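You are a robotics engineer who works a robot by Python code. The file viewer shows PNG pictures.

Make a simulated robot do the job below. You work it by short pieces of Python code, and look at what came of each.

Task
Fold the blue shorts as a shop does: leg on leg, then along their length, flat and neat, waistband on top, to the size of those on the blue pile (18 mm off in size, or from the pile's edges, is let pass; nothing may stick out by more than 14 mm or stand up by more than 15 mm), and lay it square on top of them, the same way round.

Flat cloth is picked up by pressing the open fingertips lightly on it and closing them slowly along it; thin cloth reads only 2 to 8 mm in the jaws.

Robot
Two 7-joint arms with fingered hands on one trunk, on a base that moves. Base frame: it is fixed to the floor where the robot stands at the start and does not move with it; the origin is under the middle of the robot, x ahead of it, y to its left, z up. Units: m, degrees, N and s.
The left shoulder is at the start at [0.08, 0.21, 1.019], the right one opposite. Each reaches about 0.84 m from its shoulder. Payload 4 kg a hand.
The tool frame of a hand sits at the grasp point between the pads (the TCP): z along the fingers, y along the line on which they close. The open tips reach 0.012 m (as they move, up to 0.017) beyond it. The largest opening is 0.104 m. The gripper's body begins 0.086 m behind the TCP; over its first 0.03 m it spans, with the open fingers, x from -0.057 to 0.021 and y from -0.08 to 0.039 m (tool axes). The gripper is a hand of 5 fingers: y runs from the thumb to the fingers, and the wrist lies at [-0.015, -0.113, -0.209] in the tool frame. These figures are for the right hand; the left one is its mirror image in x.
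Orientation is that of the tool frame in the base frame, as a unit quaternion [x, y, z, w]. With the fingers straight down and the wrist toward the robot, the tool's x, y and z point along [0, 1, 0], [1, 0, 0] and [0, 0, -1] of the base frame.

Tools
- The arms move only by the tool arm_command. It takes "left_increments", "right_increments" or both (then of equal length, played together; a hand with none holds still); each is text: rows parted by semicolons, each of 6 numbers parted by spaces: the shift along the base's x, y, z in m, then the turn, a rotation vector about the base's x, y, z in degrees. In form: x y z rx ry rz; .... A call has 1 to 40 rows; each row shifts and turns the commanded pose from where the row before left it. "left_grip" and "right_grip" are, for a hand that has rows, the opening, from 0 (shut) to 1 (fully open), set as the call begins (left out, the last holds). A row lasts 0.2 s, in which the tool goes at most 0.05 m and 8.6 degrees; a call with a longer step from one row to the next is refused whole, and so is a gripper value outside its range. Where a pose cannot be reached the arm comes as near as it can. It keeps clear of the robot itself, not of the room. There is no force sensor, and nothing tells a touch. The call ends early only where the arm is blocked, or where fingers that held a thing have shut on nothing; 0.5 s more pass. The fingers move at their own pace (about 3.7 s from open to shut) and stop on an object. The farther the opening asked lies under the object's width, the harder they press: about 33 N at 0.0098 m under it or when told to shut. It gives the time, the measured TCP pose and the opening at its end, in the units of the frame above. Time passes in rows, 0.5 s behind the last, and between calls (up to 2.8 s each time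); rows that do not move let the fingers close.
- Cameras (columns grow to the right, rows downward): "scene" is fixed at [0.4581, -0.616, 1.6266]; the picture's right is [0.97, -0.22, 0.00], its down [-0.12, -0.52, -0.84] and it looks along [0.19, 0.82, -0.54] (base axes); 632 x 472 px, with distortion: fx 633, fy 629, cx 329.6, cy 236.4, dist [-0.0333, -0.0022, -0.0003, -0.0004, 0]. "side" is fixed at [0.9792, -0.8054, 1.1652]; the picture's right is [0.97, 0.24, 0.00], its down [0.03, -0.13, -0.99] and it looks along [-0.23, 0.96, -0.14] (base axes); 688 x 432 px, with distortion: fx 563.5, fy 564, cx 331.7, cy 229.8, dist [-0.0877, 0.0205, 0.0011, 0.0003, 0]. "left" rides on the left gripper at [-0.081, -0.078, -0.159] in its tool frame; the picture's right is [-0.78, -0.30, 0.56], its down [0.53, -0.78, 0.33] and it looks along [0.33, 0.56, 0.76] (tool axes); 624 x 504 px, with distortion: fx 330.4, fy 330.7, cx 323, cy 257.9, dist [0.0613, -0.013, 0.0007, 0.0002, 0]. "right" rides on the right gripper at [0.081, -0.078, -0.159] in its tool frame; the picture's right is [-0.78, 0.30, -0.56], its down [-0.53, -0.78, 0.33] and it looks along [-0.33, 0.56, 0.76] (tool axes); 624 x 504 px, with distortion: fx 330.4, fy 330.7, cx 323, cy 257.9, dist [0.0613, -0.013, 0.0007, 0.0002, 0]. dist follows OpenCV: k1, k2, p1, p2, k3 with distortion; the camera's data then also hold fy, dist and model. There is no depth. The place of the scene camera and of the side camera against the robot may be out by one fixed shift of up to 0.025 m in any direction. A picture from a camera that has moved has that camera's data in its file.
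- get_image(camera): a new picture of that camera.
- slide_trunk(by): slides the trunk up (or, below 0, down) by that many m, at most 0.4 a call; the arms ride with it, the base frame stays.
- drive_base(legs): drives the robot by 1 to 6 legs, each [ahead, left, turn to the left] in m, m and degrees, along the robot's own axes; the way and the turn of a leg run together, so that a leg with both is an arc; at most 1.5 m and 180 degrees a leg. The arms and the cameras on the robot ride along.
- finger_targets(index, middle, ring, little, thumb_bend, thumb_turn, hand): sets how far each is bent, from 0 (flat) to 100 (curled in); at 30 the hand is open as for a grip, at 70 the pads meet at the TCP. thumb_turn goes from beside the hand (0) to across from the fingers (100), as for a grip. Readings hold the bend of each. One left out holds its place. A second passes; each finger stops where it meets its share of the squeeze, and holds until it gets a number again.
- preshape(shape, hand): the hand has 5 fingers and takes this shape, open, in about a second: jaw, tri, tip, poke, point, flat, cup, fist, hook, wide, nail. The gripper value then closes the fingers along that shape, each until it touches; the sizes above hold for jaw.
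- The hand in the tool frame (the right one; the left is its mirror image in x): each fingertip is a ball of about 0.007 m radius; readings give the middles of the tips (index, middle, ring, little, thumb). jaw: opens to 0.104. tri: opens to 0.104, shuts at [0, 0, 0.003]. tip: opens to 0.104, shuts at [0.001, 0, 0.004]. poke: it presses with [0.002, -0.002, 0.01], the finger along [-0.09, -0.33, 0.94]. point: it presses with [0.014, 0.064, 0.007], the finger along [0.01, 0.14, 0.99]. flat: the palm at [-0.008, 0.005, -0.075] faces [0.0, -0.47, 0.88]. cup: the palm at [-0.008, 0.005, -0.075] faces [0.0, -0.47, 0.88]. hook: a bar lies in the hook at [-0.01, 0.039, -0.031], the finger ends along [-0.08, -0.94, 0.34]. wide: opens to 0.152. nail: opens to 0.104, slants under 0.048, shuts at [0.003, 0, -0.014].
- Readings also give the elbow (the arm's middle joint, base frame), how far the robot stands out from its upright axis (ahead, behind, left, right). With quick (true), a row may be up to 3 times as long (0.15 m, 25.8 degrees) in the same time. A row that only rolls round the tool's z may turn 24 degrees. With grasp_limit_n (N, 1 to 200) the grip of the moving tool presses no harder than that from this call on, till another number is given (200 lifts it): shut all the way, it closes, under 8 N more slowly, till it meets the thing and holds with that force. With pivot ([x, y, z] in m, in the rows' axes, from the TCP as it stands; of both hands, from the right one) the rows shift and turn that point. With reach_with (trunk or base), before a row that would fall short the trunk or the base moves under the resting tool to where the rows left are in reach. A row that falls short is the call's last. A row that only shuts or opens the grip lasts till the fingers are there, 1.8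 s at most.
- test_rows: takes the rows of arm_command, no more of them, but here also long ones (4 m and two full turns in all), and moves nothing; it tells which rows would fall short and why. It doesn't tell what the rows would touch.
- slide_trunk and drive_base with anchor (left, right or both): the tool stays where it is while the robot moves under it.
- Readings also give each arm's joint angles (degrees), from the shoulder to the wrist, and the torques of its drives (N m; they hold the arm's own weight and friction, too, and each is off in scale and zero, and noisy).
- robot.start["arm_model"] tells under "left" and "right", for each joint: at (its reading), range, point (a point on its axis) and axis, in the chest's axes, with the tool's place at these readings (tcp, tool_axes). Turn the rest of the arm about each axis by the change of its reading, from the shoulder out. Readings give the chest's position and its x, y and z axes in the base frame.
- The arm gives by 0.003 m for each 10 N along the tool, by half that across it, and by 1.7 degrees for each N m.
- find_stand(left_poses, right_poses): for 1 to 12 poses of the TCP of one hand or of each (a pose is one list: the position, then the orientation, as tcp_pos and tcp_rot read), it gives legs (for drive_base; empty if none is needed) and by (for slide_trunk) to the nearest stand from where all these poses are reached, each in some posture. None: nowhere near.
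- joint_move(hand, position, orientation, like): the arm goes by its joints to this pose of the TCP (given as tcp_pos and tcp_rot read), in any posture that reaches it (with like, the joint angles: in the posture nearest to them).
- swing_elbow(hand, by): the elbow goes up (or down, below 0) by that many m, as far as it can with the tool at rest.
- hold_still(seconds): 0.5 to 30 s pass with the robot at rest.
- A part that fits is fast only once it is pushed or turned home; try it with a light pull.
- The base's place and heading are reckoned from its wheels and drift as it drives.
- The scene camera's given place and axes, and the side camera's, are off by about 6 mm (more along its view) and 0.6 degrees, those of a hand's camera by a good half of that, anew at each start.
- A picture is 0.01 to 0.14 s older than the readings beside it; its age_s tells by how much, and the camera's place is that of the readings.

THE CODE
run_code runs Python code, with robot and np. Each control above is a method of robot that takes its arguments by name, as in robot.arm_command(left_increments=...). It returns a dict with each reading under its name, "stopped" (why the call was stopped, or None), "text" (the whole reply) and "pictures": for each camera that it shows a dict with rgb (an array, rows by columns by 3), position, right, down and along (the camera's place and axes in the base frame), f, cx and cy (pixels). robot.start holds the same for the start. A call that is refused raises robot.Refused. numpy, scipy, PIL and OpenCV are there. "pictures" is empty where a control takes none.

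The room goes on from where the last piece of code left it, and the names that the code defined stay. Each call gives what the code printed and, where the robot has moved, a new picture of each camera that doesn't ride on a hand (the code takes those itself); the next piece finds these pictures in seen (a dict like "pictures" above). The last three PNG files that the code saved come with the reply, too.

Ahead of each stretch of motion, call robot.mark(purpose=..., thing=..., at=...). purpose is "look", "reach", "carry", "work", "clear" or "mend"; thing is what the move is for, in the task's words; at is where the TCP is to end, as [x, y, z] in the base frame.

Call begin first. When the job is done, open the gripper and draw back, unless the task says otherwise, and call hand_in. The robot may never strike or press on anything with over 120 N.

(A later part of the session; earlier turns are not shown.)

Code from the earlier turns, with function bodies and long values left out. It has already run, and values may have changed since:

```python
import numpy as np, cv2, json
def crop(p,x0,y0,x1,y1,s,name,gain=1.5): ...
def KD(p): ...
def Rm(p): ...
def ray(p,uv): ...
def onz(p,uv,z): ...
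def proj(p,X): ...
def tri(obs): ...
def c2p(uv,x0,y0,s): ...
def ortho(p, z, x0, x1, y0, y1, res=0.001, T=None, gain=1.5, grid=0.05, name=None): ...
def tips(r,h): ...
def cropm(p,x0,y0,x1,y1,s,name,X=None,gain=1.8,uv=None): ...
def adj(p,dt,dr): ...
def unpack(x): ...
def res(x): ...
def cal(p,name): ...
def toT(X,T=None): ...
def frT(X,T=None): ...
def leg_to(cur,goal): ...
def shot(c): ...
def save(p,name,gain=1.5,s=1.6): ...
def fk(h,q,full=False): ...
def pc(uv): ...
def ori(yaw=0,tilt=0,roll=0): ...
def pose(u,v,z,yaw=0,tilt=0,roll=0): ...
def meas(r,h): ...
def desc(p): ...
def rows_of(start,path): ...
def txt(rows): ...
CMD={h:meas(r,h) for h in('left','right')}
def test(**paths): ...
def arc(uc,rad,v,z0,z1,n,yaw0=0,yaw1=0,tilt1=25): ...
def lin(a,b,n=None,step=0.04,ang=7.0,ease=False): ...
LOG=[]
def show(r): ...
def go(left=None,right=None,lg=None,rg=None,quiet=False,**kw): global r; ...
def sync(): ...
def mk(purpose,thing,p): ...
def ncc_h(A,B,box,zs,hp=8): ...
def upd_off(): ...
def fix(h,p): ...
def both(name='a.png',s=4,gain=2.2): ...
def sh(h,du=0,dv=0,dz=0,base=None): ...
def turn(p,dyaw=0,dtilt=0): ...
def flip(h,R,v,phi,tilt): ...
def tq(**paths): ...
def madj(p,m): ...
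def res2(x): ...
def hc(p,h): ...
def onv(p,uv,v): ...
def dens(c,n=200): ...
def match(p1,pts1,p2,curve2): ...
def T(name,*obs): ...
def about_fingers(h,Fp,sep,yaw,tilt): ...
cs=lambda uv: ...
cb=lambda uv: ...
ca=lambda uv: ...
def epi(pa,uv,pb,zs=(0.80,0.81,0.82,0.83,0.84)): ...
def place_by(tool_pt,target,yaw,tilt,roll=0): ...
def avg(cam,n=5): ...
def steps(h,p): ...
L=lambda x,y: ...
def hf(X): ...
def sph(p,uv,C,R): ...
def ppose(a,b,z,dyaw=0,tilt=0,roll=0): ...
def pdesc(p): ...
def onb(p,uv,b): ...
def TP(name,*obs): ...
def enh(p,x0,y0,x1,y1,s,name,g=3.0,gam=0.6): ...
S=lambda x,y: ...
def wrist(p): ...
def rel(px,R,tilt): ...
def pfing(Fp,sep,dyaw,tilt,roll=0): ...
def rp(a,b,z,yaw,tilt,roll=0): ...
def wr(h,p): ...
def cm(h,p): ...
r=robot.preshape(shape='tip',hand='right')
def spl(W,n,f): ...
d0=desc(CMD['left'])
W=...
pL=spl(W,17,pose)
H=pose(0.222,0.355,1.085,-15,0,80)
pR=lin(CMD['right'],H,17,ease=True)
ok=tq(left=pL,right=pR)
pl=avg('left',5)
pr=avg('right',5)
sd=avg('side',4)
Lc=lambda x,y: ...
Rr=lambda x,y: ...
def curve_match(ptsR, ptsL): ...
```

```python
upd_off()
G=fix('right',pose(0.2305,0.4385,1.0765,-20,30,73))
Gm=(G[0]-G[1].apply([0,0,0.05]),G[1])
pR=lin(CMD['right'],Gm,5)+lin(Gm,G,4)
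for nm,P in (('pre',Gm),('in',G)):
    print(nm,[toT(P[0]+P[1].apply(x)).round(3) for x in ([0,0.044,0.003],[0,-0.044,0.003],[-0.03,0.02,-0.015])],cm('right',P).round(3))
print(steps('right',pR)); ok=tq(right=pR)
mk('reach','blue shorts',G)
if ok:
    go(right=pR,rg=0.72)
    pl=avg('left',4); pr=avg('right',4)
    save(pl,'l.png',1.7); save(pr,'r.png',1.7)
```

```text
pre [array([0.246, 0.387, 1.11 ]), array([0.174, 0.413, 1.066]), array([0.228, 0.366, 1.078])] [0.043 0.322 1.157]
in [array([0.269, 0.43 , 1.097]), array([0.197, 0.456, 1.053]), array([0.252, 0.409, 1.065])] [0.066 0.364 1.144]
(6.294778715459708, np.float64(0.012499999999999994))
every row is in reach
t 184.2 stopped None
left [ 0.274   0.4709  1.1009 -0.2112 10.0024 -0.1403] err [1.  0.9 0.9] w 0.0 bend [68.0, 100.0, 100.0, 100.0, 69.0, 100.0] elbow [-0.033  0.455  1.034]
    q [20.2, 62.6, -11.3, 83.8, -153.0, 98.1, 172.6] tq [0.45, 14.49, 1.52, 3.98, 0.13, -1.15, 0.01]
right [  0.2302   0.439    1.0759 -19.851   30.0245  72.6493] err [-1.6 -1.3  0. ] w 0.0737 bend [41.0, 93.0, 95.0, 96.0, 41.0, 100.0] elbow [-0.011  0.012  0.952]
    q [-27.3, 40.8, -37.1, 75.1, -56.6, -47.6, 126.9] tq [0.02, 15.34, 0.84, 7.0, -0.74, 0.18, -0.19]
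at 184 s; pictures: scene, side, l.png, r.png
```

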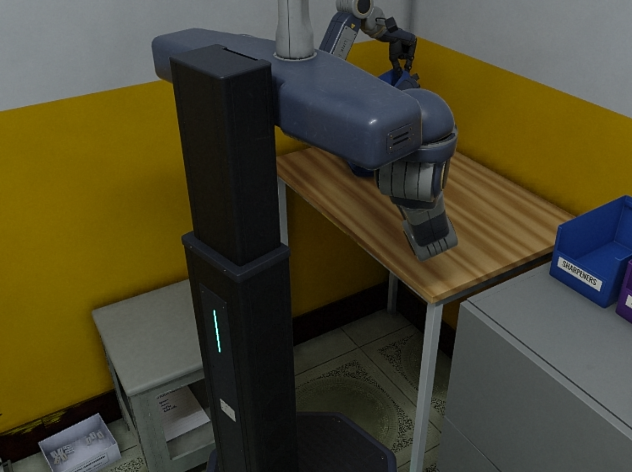

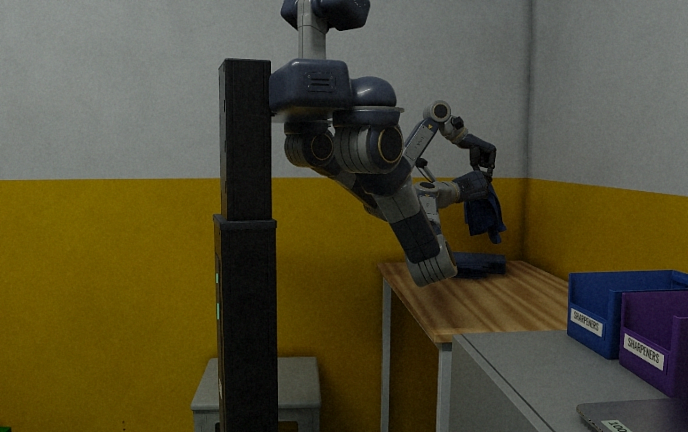

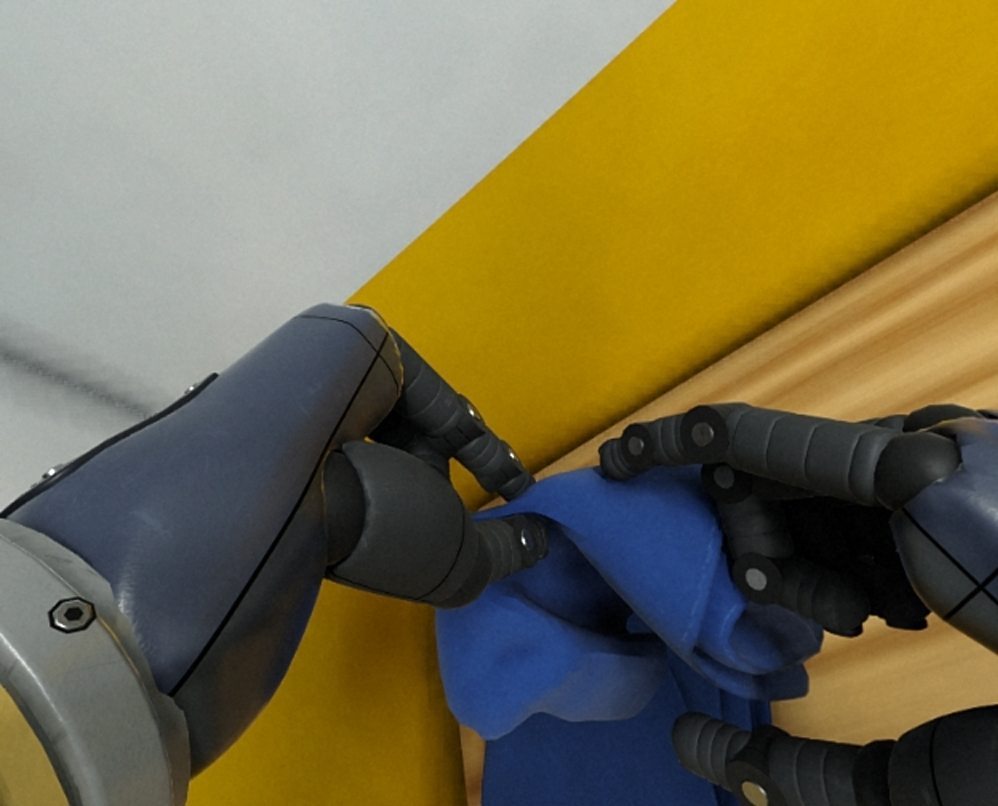

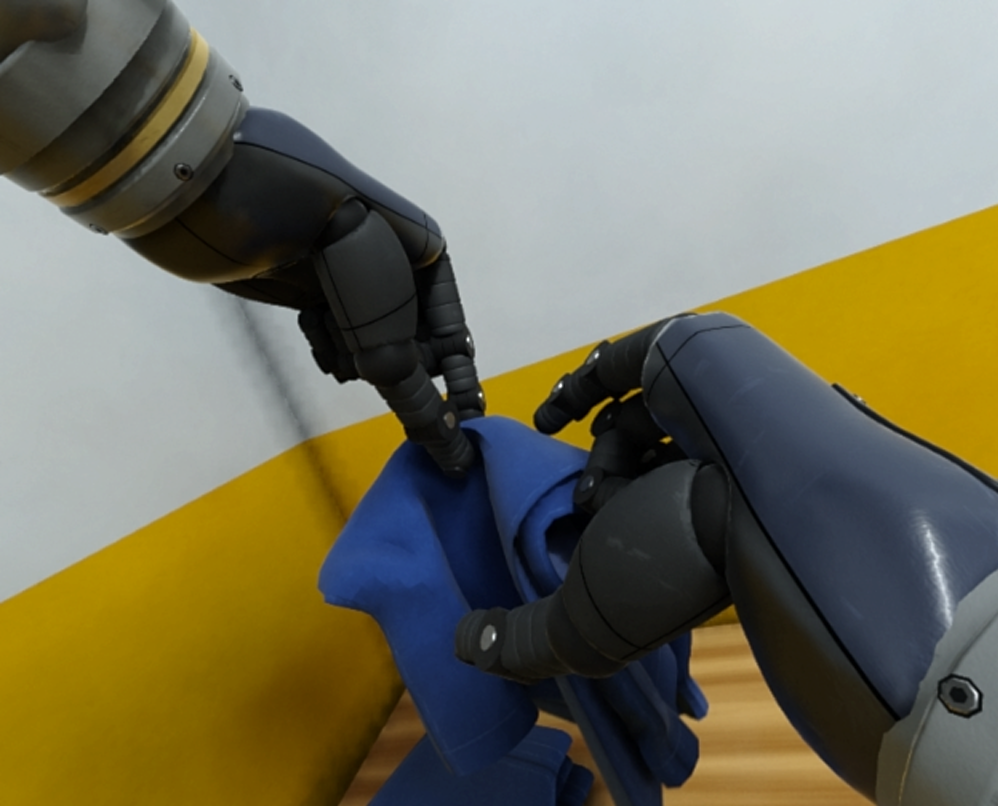

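```python
G2=(G[0]+G[1].apply([0,0.004,-0.001]),G[1])
go(right=lin(G,G2,2)+[G2]*2,rg=0.0,grasp_limit_n=15)
tp=np.array([toT(x) for x in tips(r,'right')]); print(tp.round(4),np.linalg.norm(tp[0]-tp[4]))
pl=avg('left',4); pr=avg('right',4)
enh(pl,260,230,624,504,2.7,'c1.png',2.6,0.7); enh(pr,170,200,470,504,3.0,'c2.png',2.6,0.7)
```

```text
t 186.6 stopped None
left [ 0.2739  0.4708  1.1009 -0.2112 10.0024 -0.1403] err [0.9 0.8 0.9] w 0.0 bend [68.0, 100.0, 100.0, 100.0, 69.0, 100.0] elbow [-0.033  0.455  1.034]
    q [20.2, 62.6, -11.3, 83.8, -153.0, 98.1, 172.6] tq [0.4, 14.6, 1.49, 4.05, 0.14, -1.21, 0.02]
right [  0.2332   0.4362   1.0784 -20.0115  30.044   72.8098] err [-1.4 -2.1  0.2] w 0.0449 bend [54.0, 93.0, 95.0, 96.0, 50.0, 100.0] elbow [-0.01   0.011  0.952]
    q [-26.8, 40.8, -36.9, 75.6, -56.0, -47.2, 126.2] tq [-0.57, 15.89, 0.65, 7.16, -0.72, 0.17, -0.11]
[[0.2571 0.4316 1.0912]
 [0.2119 0.3931 1.0814]
 [0.21   0.3806 1.0688]
 [0.2099 0.3697 1.0598]
 [0.2087 0.4486 1.0617]] 0.059203040462462664
at 187 s; pictures: scene, side, c1.png, c2.png
```

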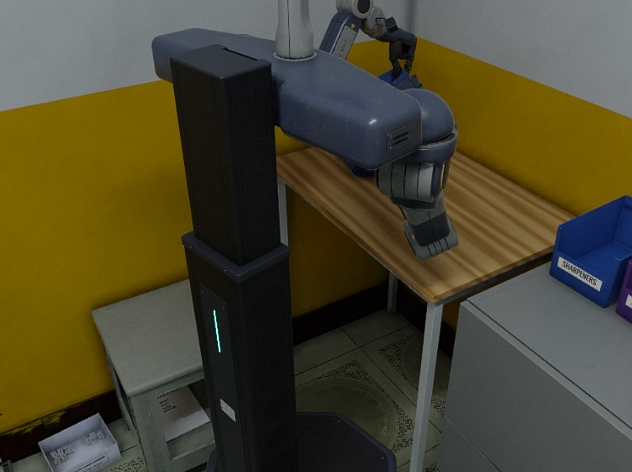

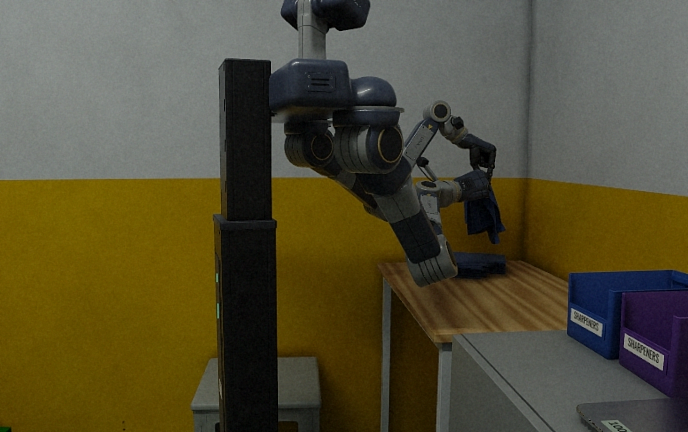

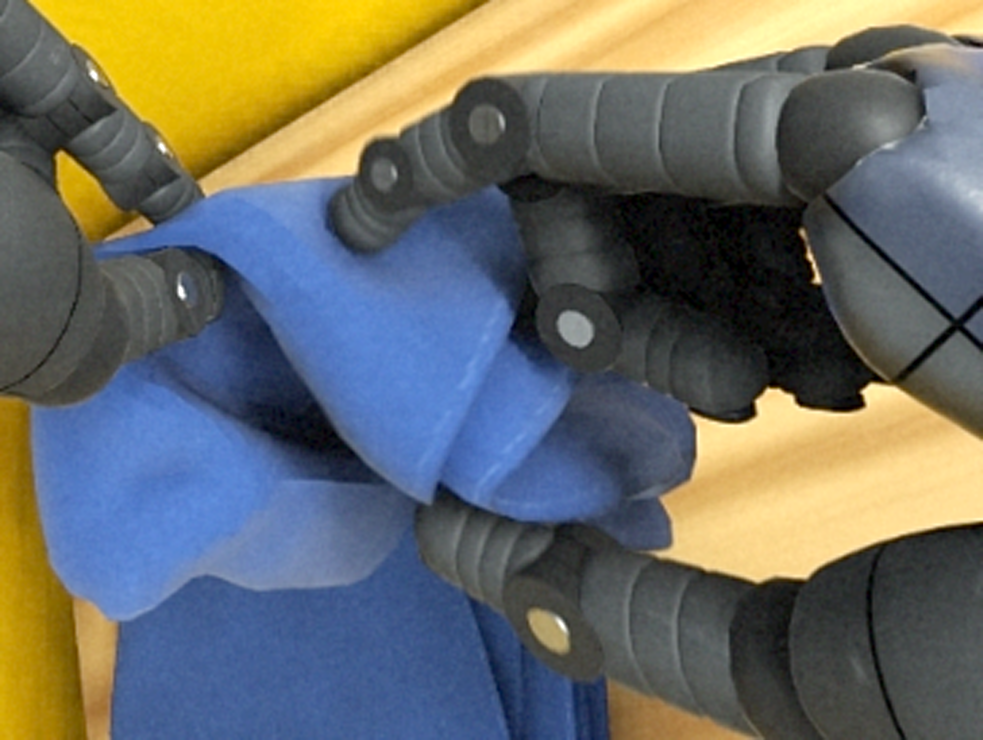

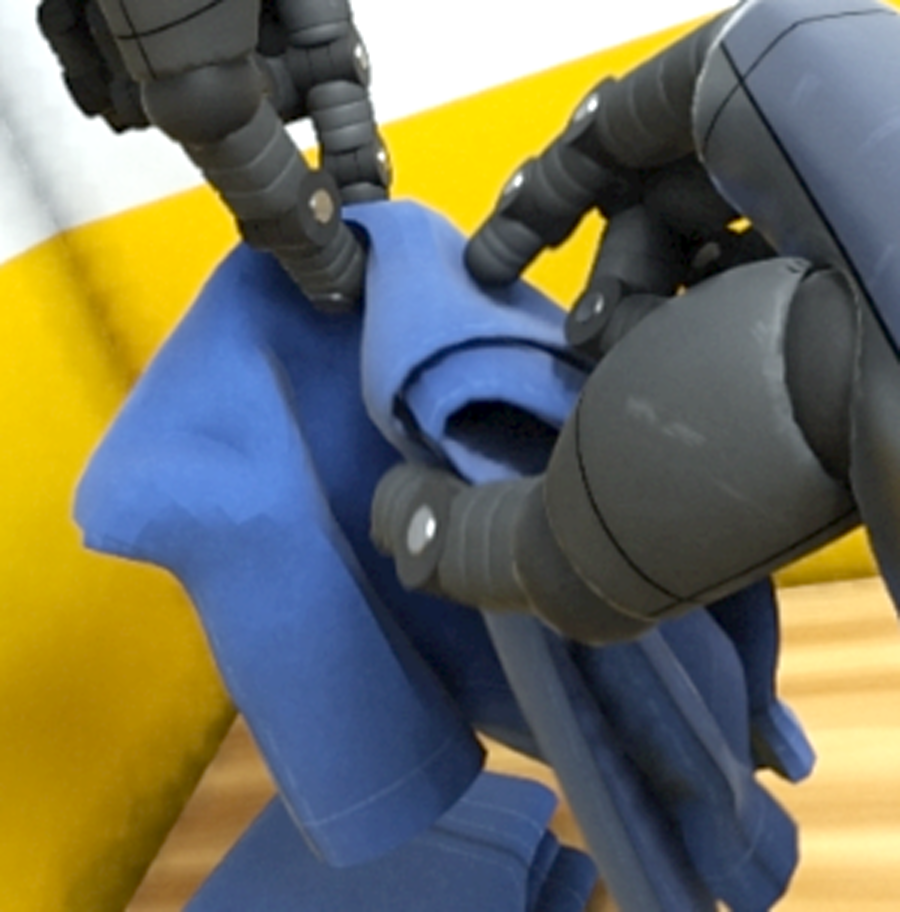

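```python
r=robot.hold_still(seconds=0.5); LOG.append(r); show(r)
tp=np.array([toT(x) for x in tips(r,'right')]); print(tp.round(4),np.linalg.norm(tp[0]-tp[4]))
pl=avg('left',4); pr=avg('right',4)
enh(pl,260,230,624,504,2.7,'c1.png',2.6,0.7); enh(pr,170,200,470,504,3.0,'c2.png',2.6,0.7)
```

```text
t 190.0 stopped None
left [ 0.2738  0.4709  1.1008 -0.3731 10.0049 -0.1261] err [0.8 0.9 0.8] w 0.0 bend [68.0, 100.0, 100.0, 100.0, 69.0, 100.0] elbow [-0.034  0.456  1.033]
    q [20.2, 62.6, -11.3, 83.8, -153.0, 98.1, 172.5] tq [0.2, 15.0, 1.54, 4.03, 0.2, -1.49, 0.08]
right [  0.2333   0.4363   1.0784 -20.0115  30.044   72.8098] err [-1.3 -2.   0.2] w 0.0 bend [66.0, 100.0, 100.0, 100.0, 69.0, 100.0] elbow [-0.01   0.011  0.952]
    q [-26.8, 40.8, -36.9, 75.6, -56.0, -47.3, 126.2] tq [-0.73, 15.13, 0.66, 6.61, -0.56, 0.35, -0.21]
[[0.2395 0.439  1.0812]
 [0.2077 0.3828 1.085 ]
 [0.2076 0.3706 1.0724]
 [0.2092 0.3608 1.0638]
 [0.2253 0.4422 1.0714]] 0.0175487891320171
at 190 s; pictures: scene, side, c1.png, c2.png
```

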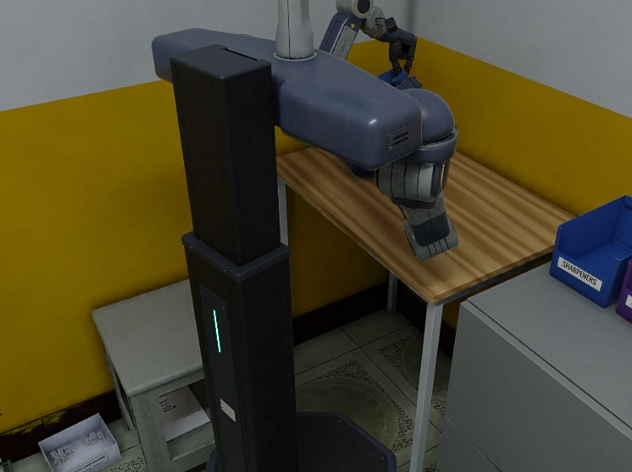

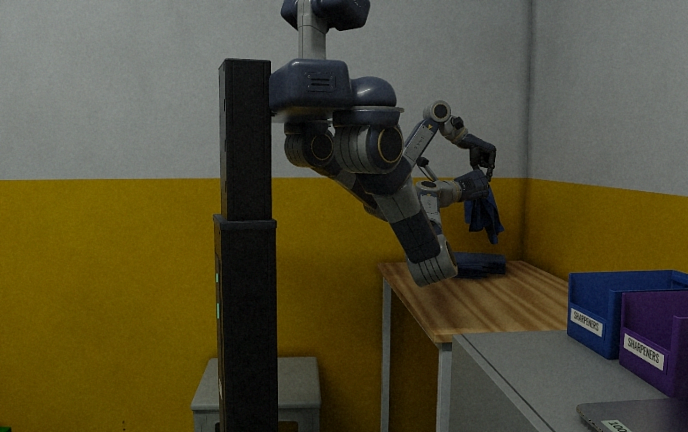

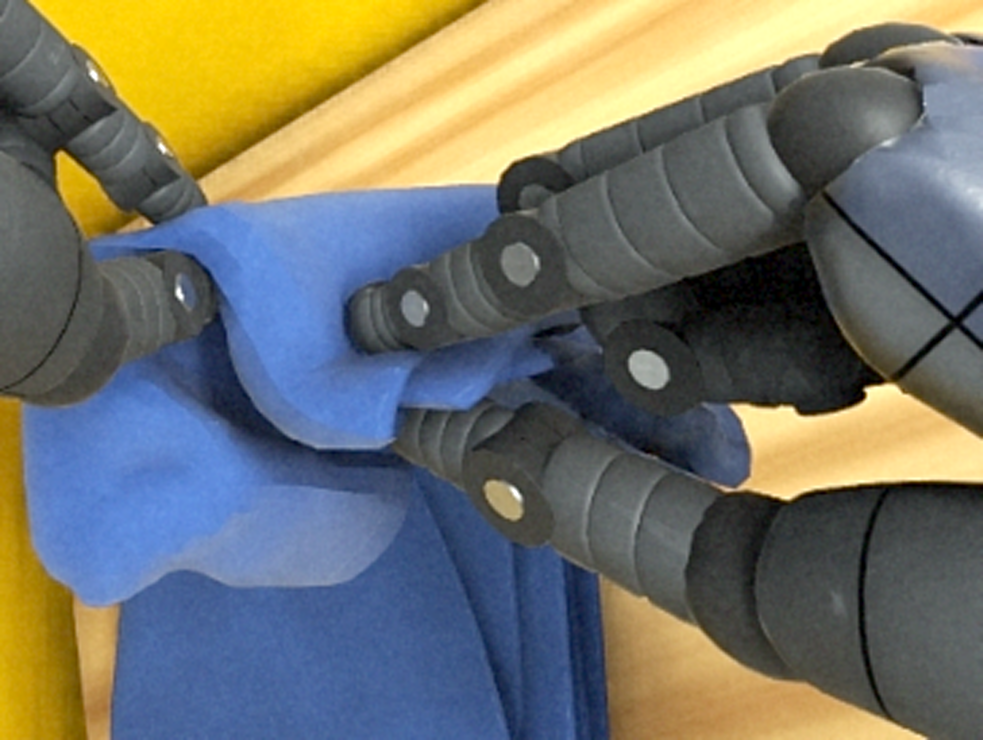

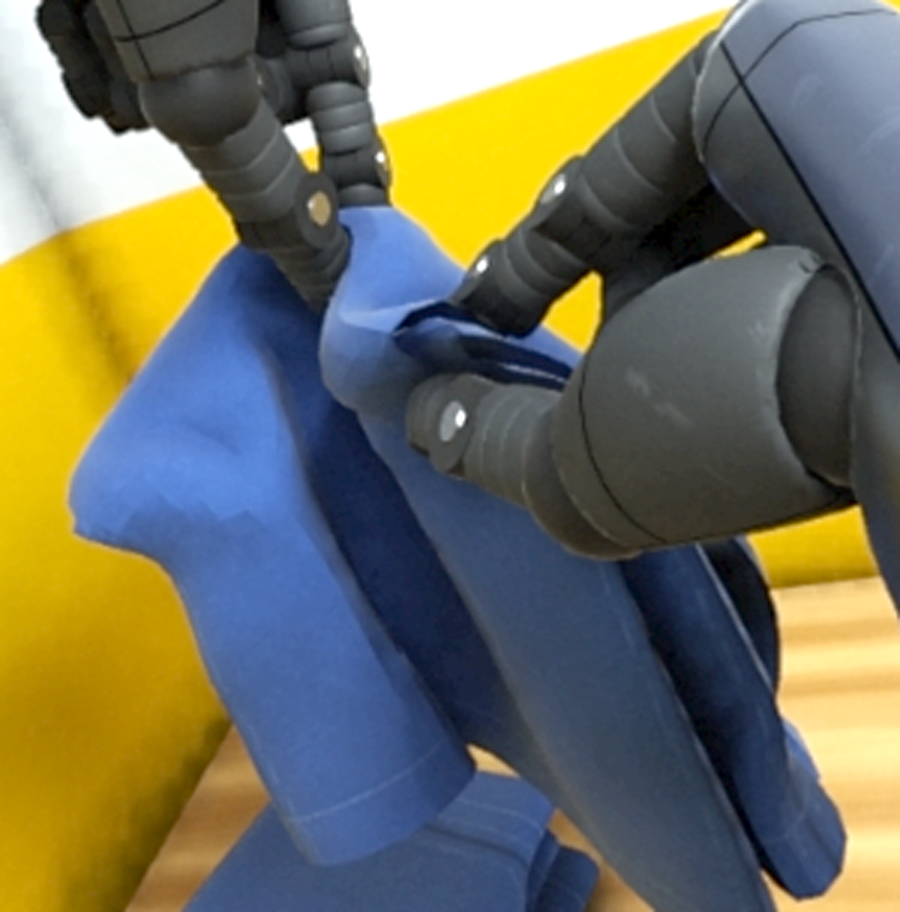

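```python
def spl6(W,n): return spl(W,n,pose)
dl=desc(CMD['left']); dr=desc(CMD['right'])
WL=[tuple(dl),(0.273,0.471,1.101,0,10,0),(0.272,0.485,1.118,-1,12,0),(0.262,0.525,1.135,-4,20,0),(0.215,0.570,1.125,-8,35,0),(0.155,0.585,1.090,-12,50,0),(0.120,0.580,1.060,-15,60,0)]
WR=[tuple(dr),tuple(dr),(0.235,0.434,1.082,-20,27,72),(0.240,0.424,1.092,-19,20,68),(0.245,0.412,1.104,-18,12,61),(0.249,0.403,1.112,-17,6,55),(0.25,0.40,1.115,-16,4,52)]
pL=spl6(WL,16); pR=spl6(WR,16)
print(steps('left',pL),steps('right',pR), min(np.linalg.norm(cm('left',a)-cm('right',b)) for a,b in zip(pL,pR)))
ok=tq(left=pL,right=pR)
mk('mend','blue shorts',pL[-1])
if ok:
    go(left=pL,right=pR,lg=0.65)
    tp=np.array([toT(x) for x in tips(r,'right')]); print(np.linalg.norm(tp[0]-tp[4]))
    pl=avg('left',4); pr=avg('right',4)
    save(pl,'l.png',1.7); save(pr,'r.png',1.7)
```

```text
(6.275766617029653, np.float64(0.028281593073121506)) (4.165403098542525, np.float64(0.006937575256037234)) 0.12698391265066233
every row is in reach
t 194.7 stopped None
left [  0.1202   0.5803   1.0613 -15.2078  60.0971   0.2839] err [0.2 0.3 1.3] w 0.0689 bend [44.0, 93.0, 95.0, 96.0, 43.0, 100.0] elbow [-0.17   0.405  0.912]
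    q [40.1, 26.8, 20.2, 92.6, -93.7, 86.8, 117.2] tq [0.34, 9.2, -0.19, 5.11, 1.08, -0.6, 0.03]
right [  0.248    0.3981   1.1146 -16.2727   3.924   51.8541] err [-2.  -1.9 -0.4] w 0.0 bend [67.0, 100.0, 100.0, 100.0, 69.0, 100.0] elbow [0.03  0.057 1.013]
    q [-28.3, 57.7, -24.8, 80.2, -12.0, -80.2, 94.2] tq [-0.09, 17.9, 0.91, 5.82, -0.63, 0.74, -0.13]
0.01764256217220178
at 195 s; pictures: scene, side, l.png, r.png
```

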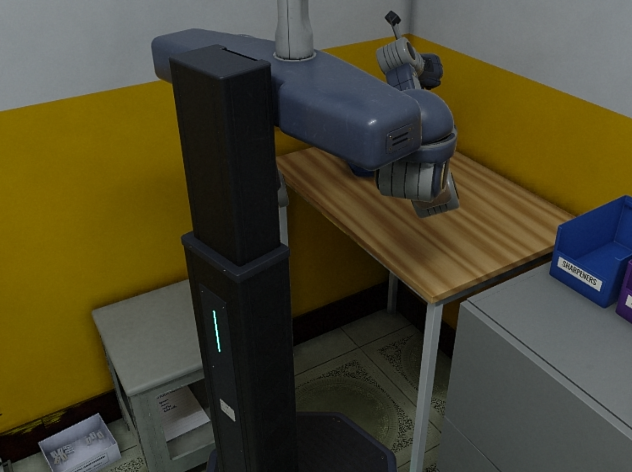

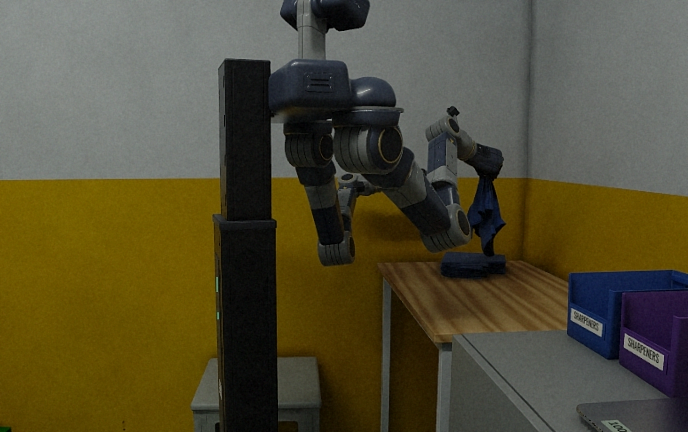

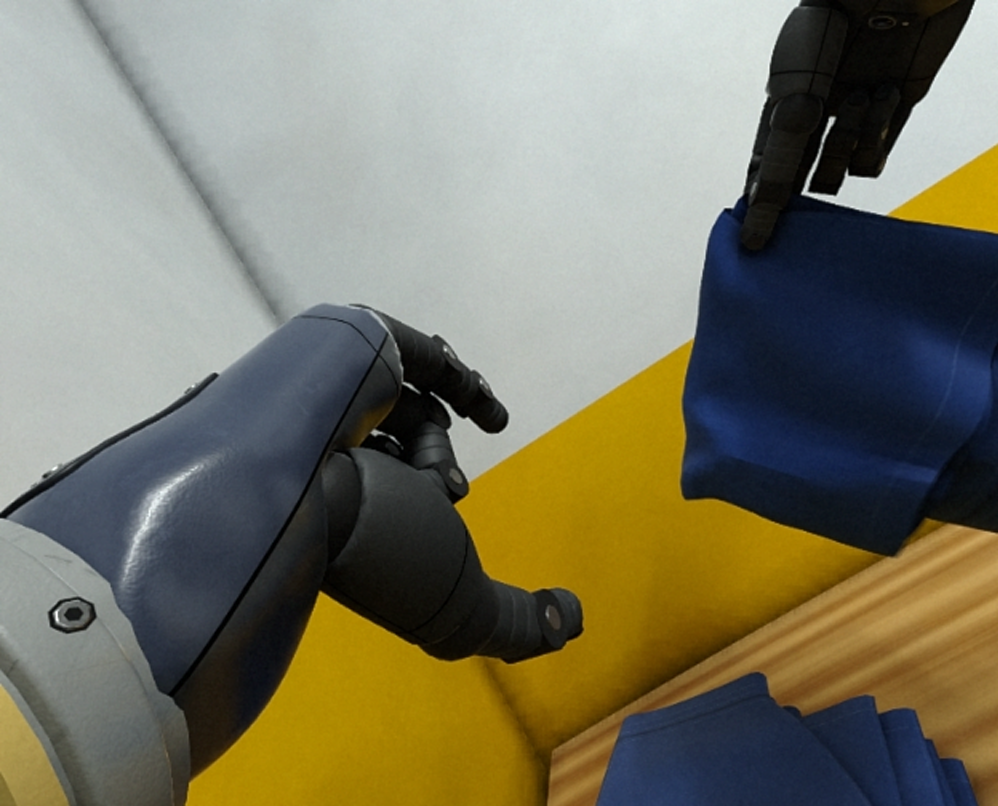

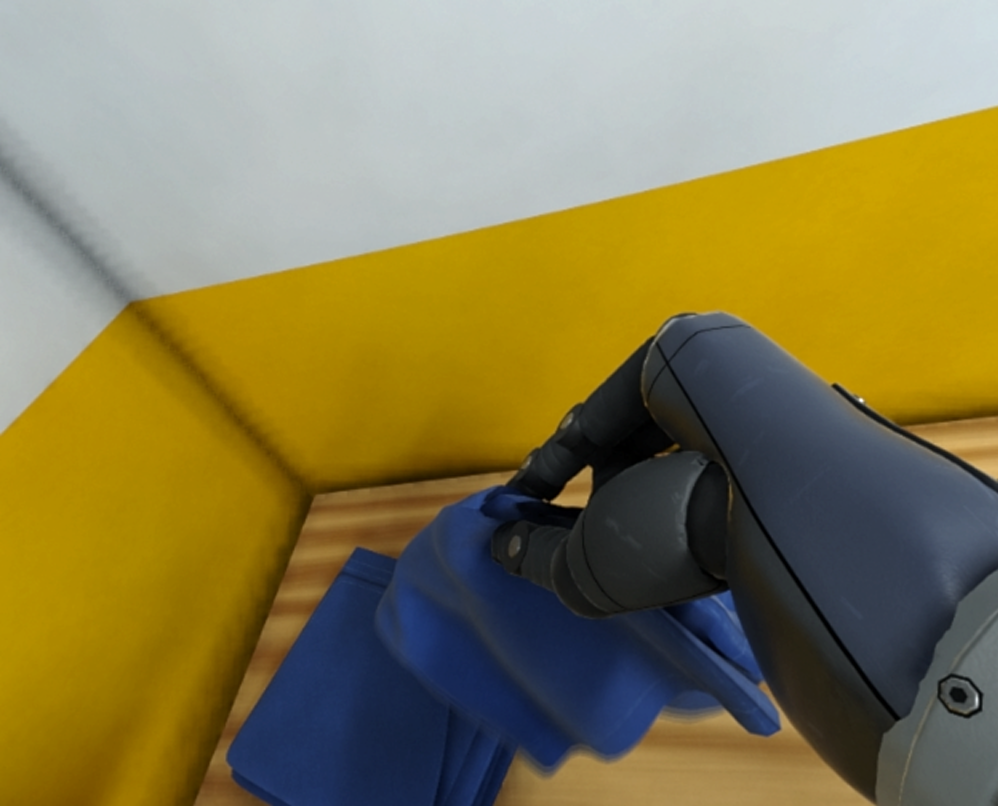

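```python
pl=avg('left',5); pr=avg('right',5); sd=avg('side',4)
enh(pl,400,100,624,370,3.6,'c1.png',3.5,0.6); enh(pr,210,290,500,500,3.4,'c2.png',2.8,0.65); enh(sd,440,150,530,280,7,'c3.png',3.0,0.65)
```

```text
at 198 s; pictures: c1.png, c2.png, c3.png
```

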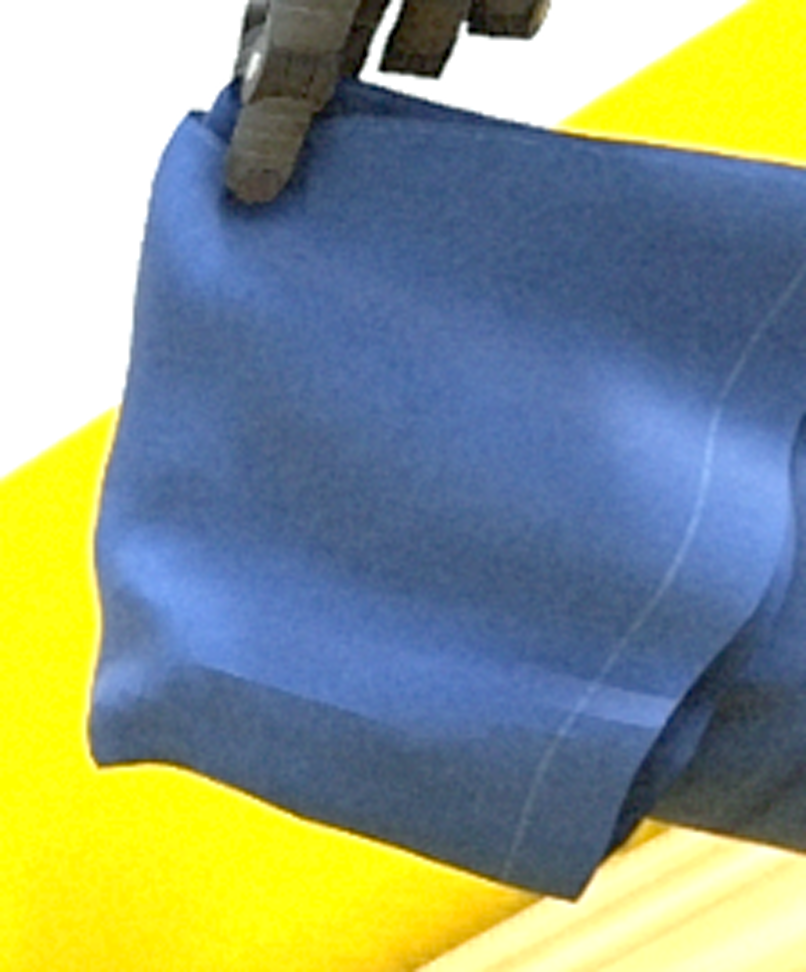

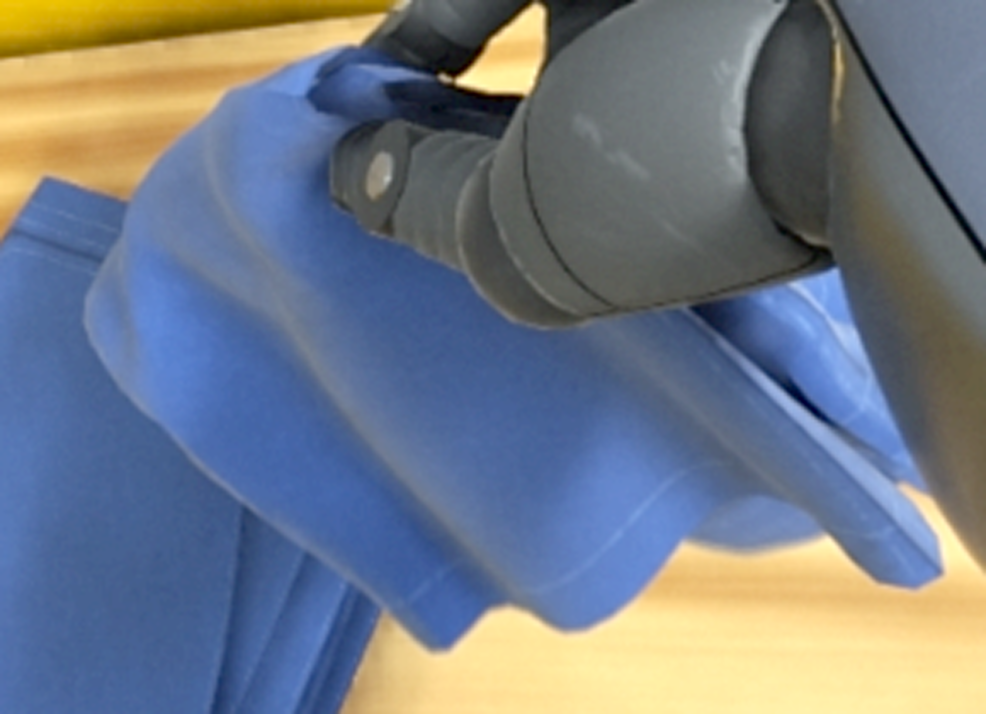

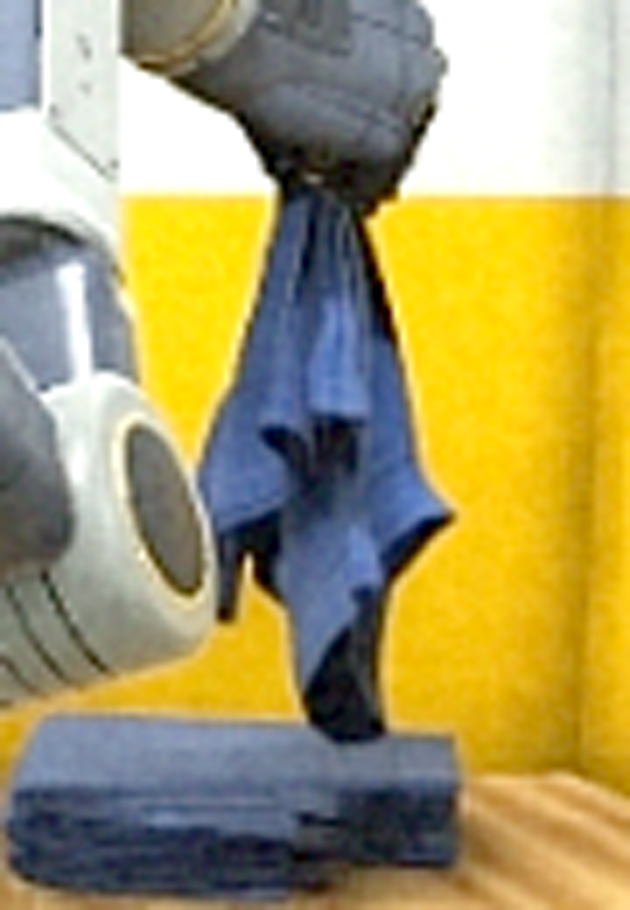

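```python
Lc=lambda x,y:(pl,c2p((x,y),400,100,3.6)); Rr=lambda x,y:(pr,c2p((x,y),210,290,3.4))
FC=T('FC',Lc(97,766),Rr(92,345)); IH=T('inseam hem',Lc(578,898),Rr(440,650)); FO=T('FO',Lc(192,112),Rr(312,100))
print('fold'); curve_match([(86,305),(115,245),(128,205),(170,150),(230,95)],[(97,766),(88,720),(100,620),(97,540),(120,420),(140,270),(160,160),(192,112)])
print('inseam'); curve_match([(130,400),(175,440),(240,500),(310,550),(385,610)],[(97,766),(170,765),(300,815),(440,858),(578,898)])
print('hem'); curve_match([(490,607),(565,632),(640,595),(690,540)],[(578,898),(620,810),(665,720),(760,605),(790,520),(800,410)])
print(toT(meas(r,'right')[0]))
```

```text
FC [0.2592 0.5153 1.0008] [0.0017 0.0017]
inseam hem [0.2086 0.4423 0.9325] [0.0104 0.0104]
FO [0.2373 0.4087 1.1321] [0.0001 0.0001]
fold
(86, 305) [ 90. 707.] [0.2626 0.5093 1.0153] 0.0
(115, 245) [ 91. 735.] [0.2844 0.5109 1.0049] 0.0
(128, 205) [ 88. 721.] [0.2951 0.5082 1.0071] 0.0002
(170, 150) [109. 478.] [0.2743 0.4676 1.065 ] 0.0
(230, 95) [139. 276.] [0.2579 0.4348 1.1068] 0.0
inseam
(130, 400) [173. 766.] [0.246  0.502  0.9946] 0.0001
(175, 440) [239. 791.] [0.2397 0.4931 0.9828] 0.0
(240, 500) [344. 828.] [0.2299 0.4795 0.9661] 0.0001
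(310, 550) [461. 864.] [0.2223 0.4645 0.9493] 0.0
(385, 610) [578. 898.] [0.2131 0.4492 0.9342] 0.0021
hem
(490, 607) [680. 702.] [0.2063 0.4135 0.9625] 0.0001
(565, 632) [757. 609.] [0.1992 0.3946 0.9735] 0.0001
(640, 595) [789. 523.] [0.204  0.3766 0.9834] 0.0001
(690, 540) [794. 471.] [0.2127 0.3642 0.9894] 0.0
[0.248  0.3981 1.1146]
at 198 s; pictures: none, as the robot has not moved
```

```python
upd_off()
G=fix('left',pose(0.265,0.486,1.005,-10,3,-44))
Gm=(G[0]-G[1].apply([0,0,0.06]),G[1]); dg=desc(Gm); dl=desc(CMD['left'])
WL=[tuple(dl),(0.165,0.578,1.068,-14,44,-12),(0.215,0.568,1.072,-12,24,-28),(0.255,0.550,1.064,-10,9,-40),tuple(dg)]
pL=spl6(WL,12)+lin(Gm,G,4)
print(dg,steps('left',pL), min(np.linalg.norm(cm('left',a)-cm('right',CMD['right'])) for a in pL), max(wr('left',a)[1] for a in pL))
ok=tq(left=pL)
mk('reach','blue shorts',G)
if ok and steps('left',pL)[0]<8.5:
    go(left=pL)
    print(np.array([toT(x) for x in tips(r,'left')]).round(4))
    pl=avg('left',4); pr=avg('right',4)
    save(pl,'l.png',2.0); save(pr,'r.png',1.7)
```

```text
[  0.2699   0.5272   1.0468 -10.       3.     -44.    ] (8.81526300112354, np.float64(0.017713730373619476)) 0.22854877262618536 0.7184156027489689
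every row is in reach
at 200 s; pictures: scene, side
```

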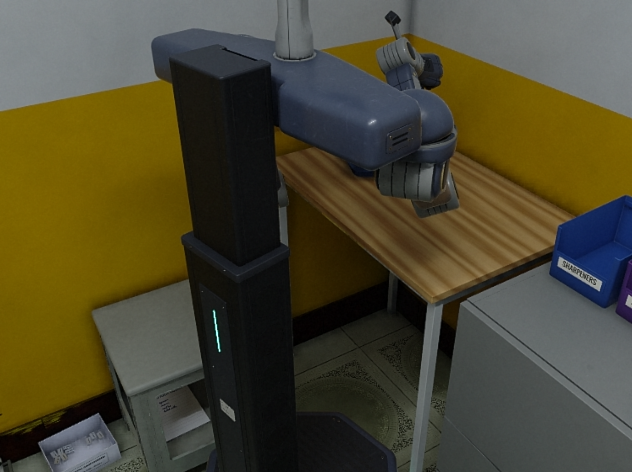

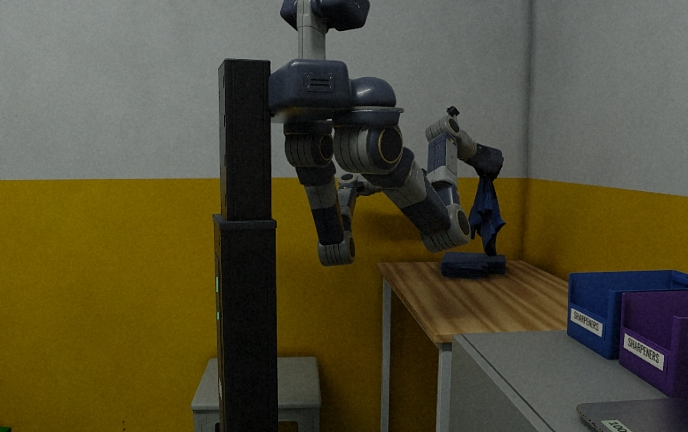

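```python
WL=[tuple(dl),(0.165,0.572,1.068,-13,45,-11),(0.215,0.560,1.072,-11,27,-25),(0.255,0.546,1.064,-10,11,-38),tuple(dg)]
pL=spl6(WL,13)+lin(Gm,G,4)
print(steps('left',pL), max(wr('left',a)[1] for a in pL))
ok=tq(left=pL)
if ok and steps('left',pL)[0]<8.5:
    go(left=pL)
    print(np.array([toT(x) for x in tips(r,'left')]).round(4))
    pl=avg('left',4); pr=avg('right',4)
    save(pl,'l.png',2.0); save(pr,'r.png',1.7)
```

```text
(7.0315450400660815, np.float64(0.016447481827428712)) 0.70880839937889
every row is in reach
t 203.9 stopped None
left [  0.2652   0.4855   1.0049 -10.2342   2.747  -43.9848] err [ 0.4 -0.2  1.2] w 0.0689 bend [44.0, 93.0, 95.0, 96.0, 43.0, 100.0] elbow [-0.048  0.48   1.038]
    q [27.3, 63.6, -0.5, 42.9, -121.3, 99.3, 159.2] tq [0.43, 16.23, 1.01, 5.35, 1.07, -0.19, -0.03]
right [  0.2485   0.3979   1.1152 -16.2727   3.924   51.8541] err [-1.5 -2.1  0.2] w 0.0 bend [67.0, 100.0, 100.0, 100.0, 69.0, 100.0] elbow [0.03  0.057 1.013]
    q [-28.3, 57.7, -24.8, 80.3, -12.0, -80.3, 94.2] tq [-0.4, 18.87, 1.06, 5.73, -0.56, 0.87, -0.03]
[[0.3054 0.4762 1.0044]
 [0.2673 0.5246 1.032 ]
 [0.2672 0.5431 1.0275]
 [0.2679 0.556  1.0241]
 [0.2246 0.49   1.0005]]
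at 204 s; pictures: scene, side, l.png, r.png
```

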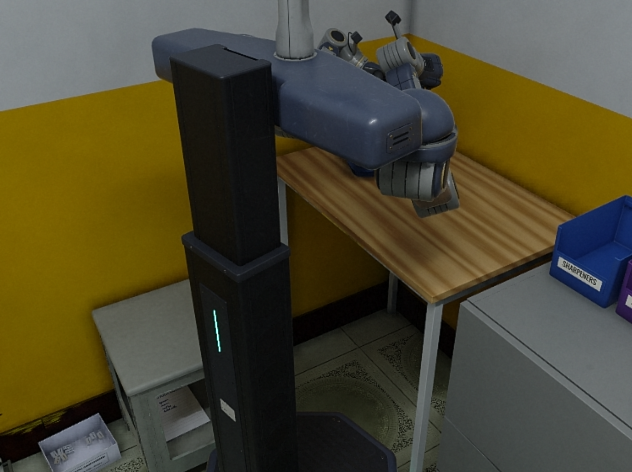

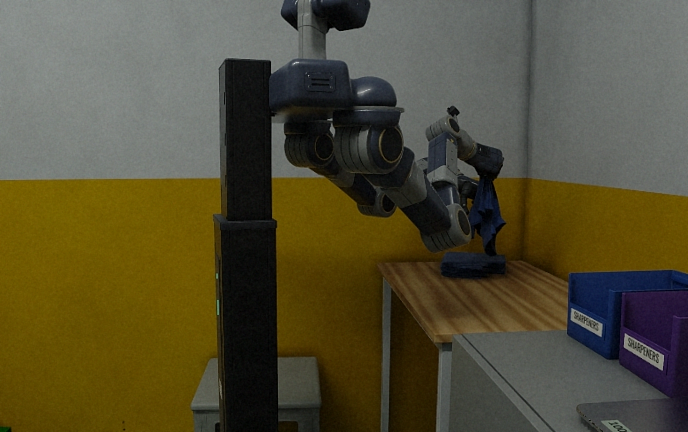

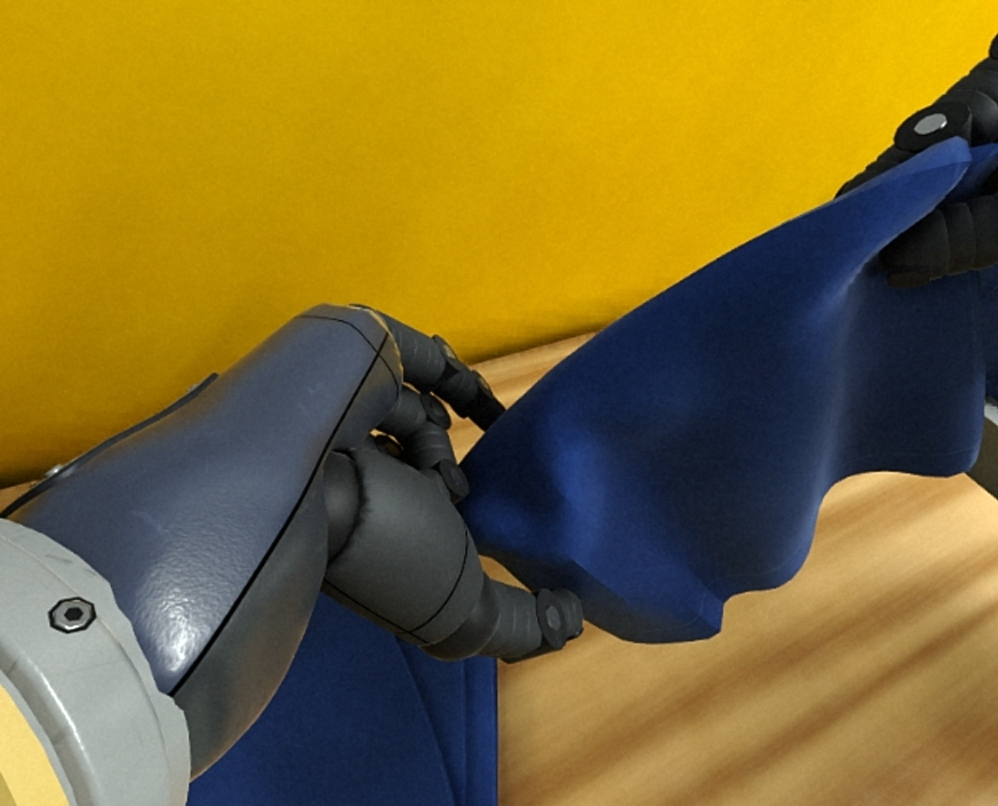

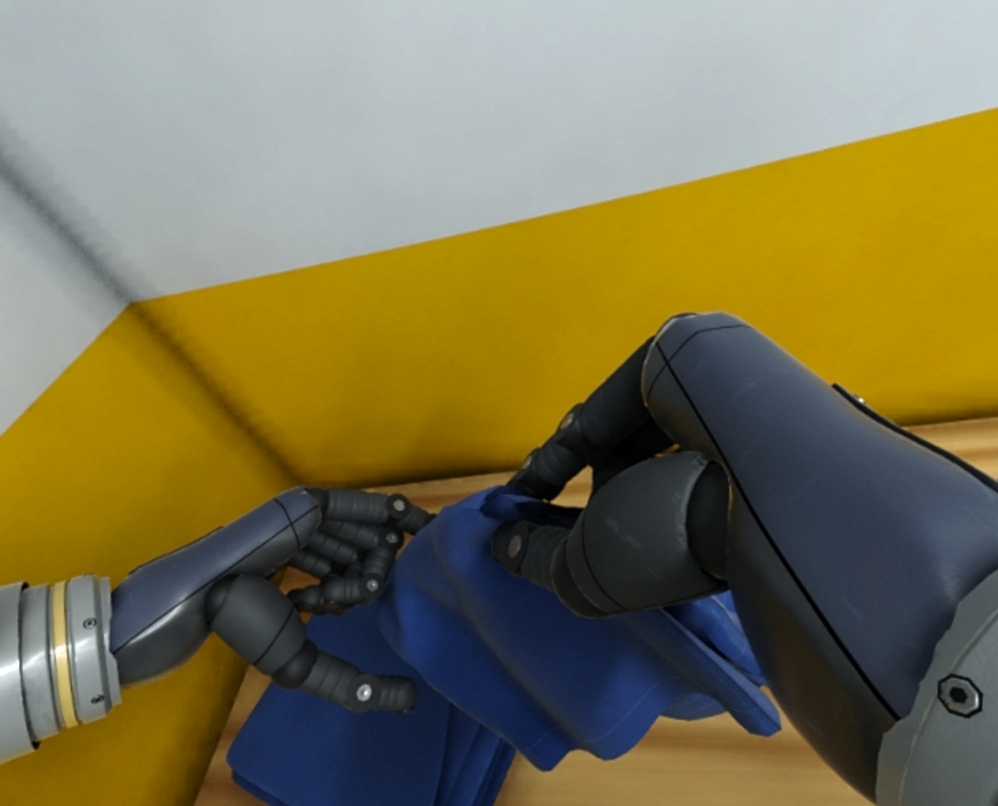

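```python
G=CMD['left']; G2=(G[0]+G[1].apply([0,-0.002,0.0]),G[1])
go(left=lin(G,G2,2)+[G2]*11,lg=0.0,grasp_limit_n=15)
tp=np.array([toT(x) for x in tips(r,'left')]); print(tp.round(4),np.linalg.norm(tp[0]-tp[4]))
pl=avg('left',4); pr=avg('right',4)
enh(pl,200,60,624,440,2.3,'c1.png',3.0,0.65); enh(pr,170,280,500,504,3.0,'c2.png',2.8,0.65)
```

```text
t 207.0 stopped None
left [  0.263    0.486    1.0048 -10.2342   2.747  -43.9848] err [ 0.1 -0.1  1.2] w 0.0 bend [67.0, 96.0, 98.0, 99.0, 69.0, 100.0] elbow [-0.049  0.481  1.036]
    q [27.5, 63.3, -0.5, 43.4, -121.3, 99.6, 159.3] tq [0.42, 15.81, 0.99, 5.39, 1.01, -0.25, -0.04]
right [  0.2484   0.398    1.1153 -16.2727   3.924   51.8541] err [-1.6 -2.   0.3] w 0.0 bend [67.0, 100.0, 100.0, 100.0, 69.0, 100.0] elbow [0.03  0.057 1.013]
    q [-28.3, 57.7, -24.8, 80.3, -12.0, -80.3, 94.2] tq [-0.45, 18.6, 1.14, 6.17, -0.54, 0.84, -0.04]
[[0.2669 0.481  1.0028]
 [0.2644 0.5299 1.0357]
 [0.2654 0.5457 1.0299]
 [0.2664 0.5572 1.0259]
 [0.25   0.4859 1.0008]] 0.017731892172015977
at 207 s; pictures: scene, side, c1.png, c2.png
```

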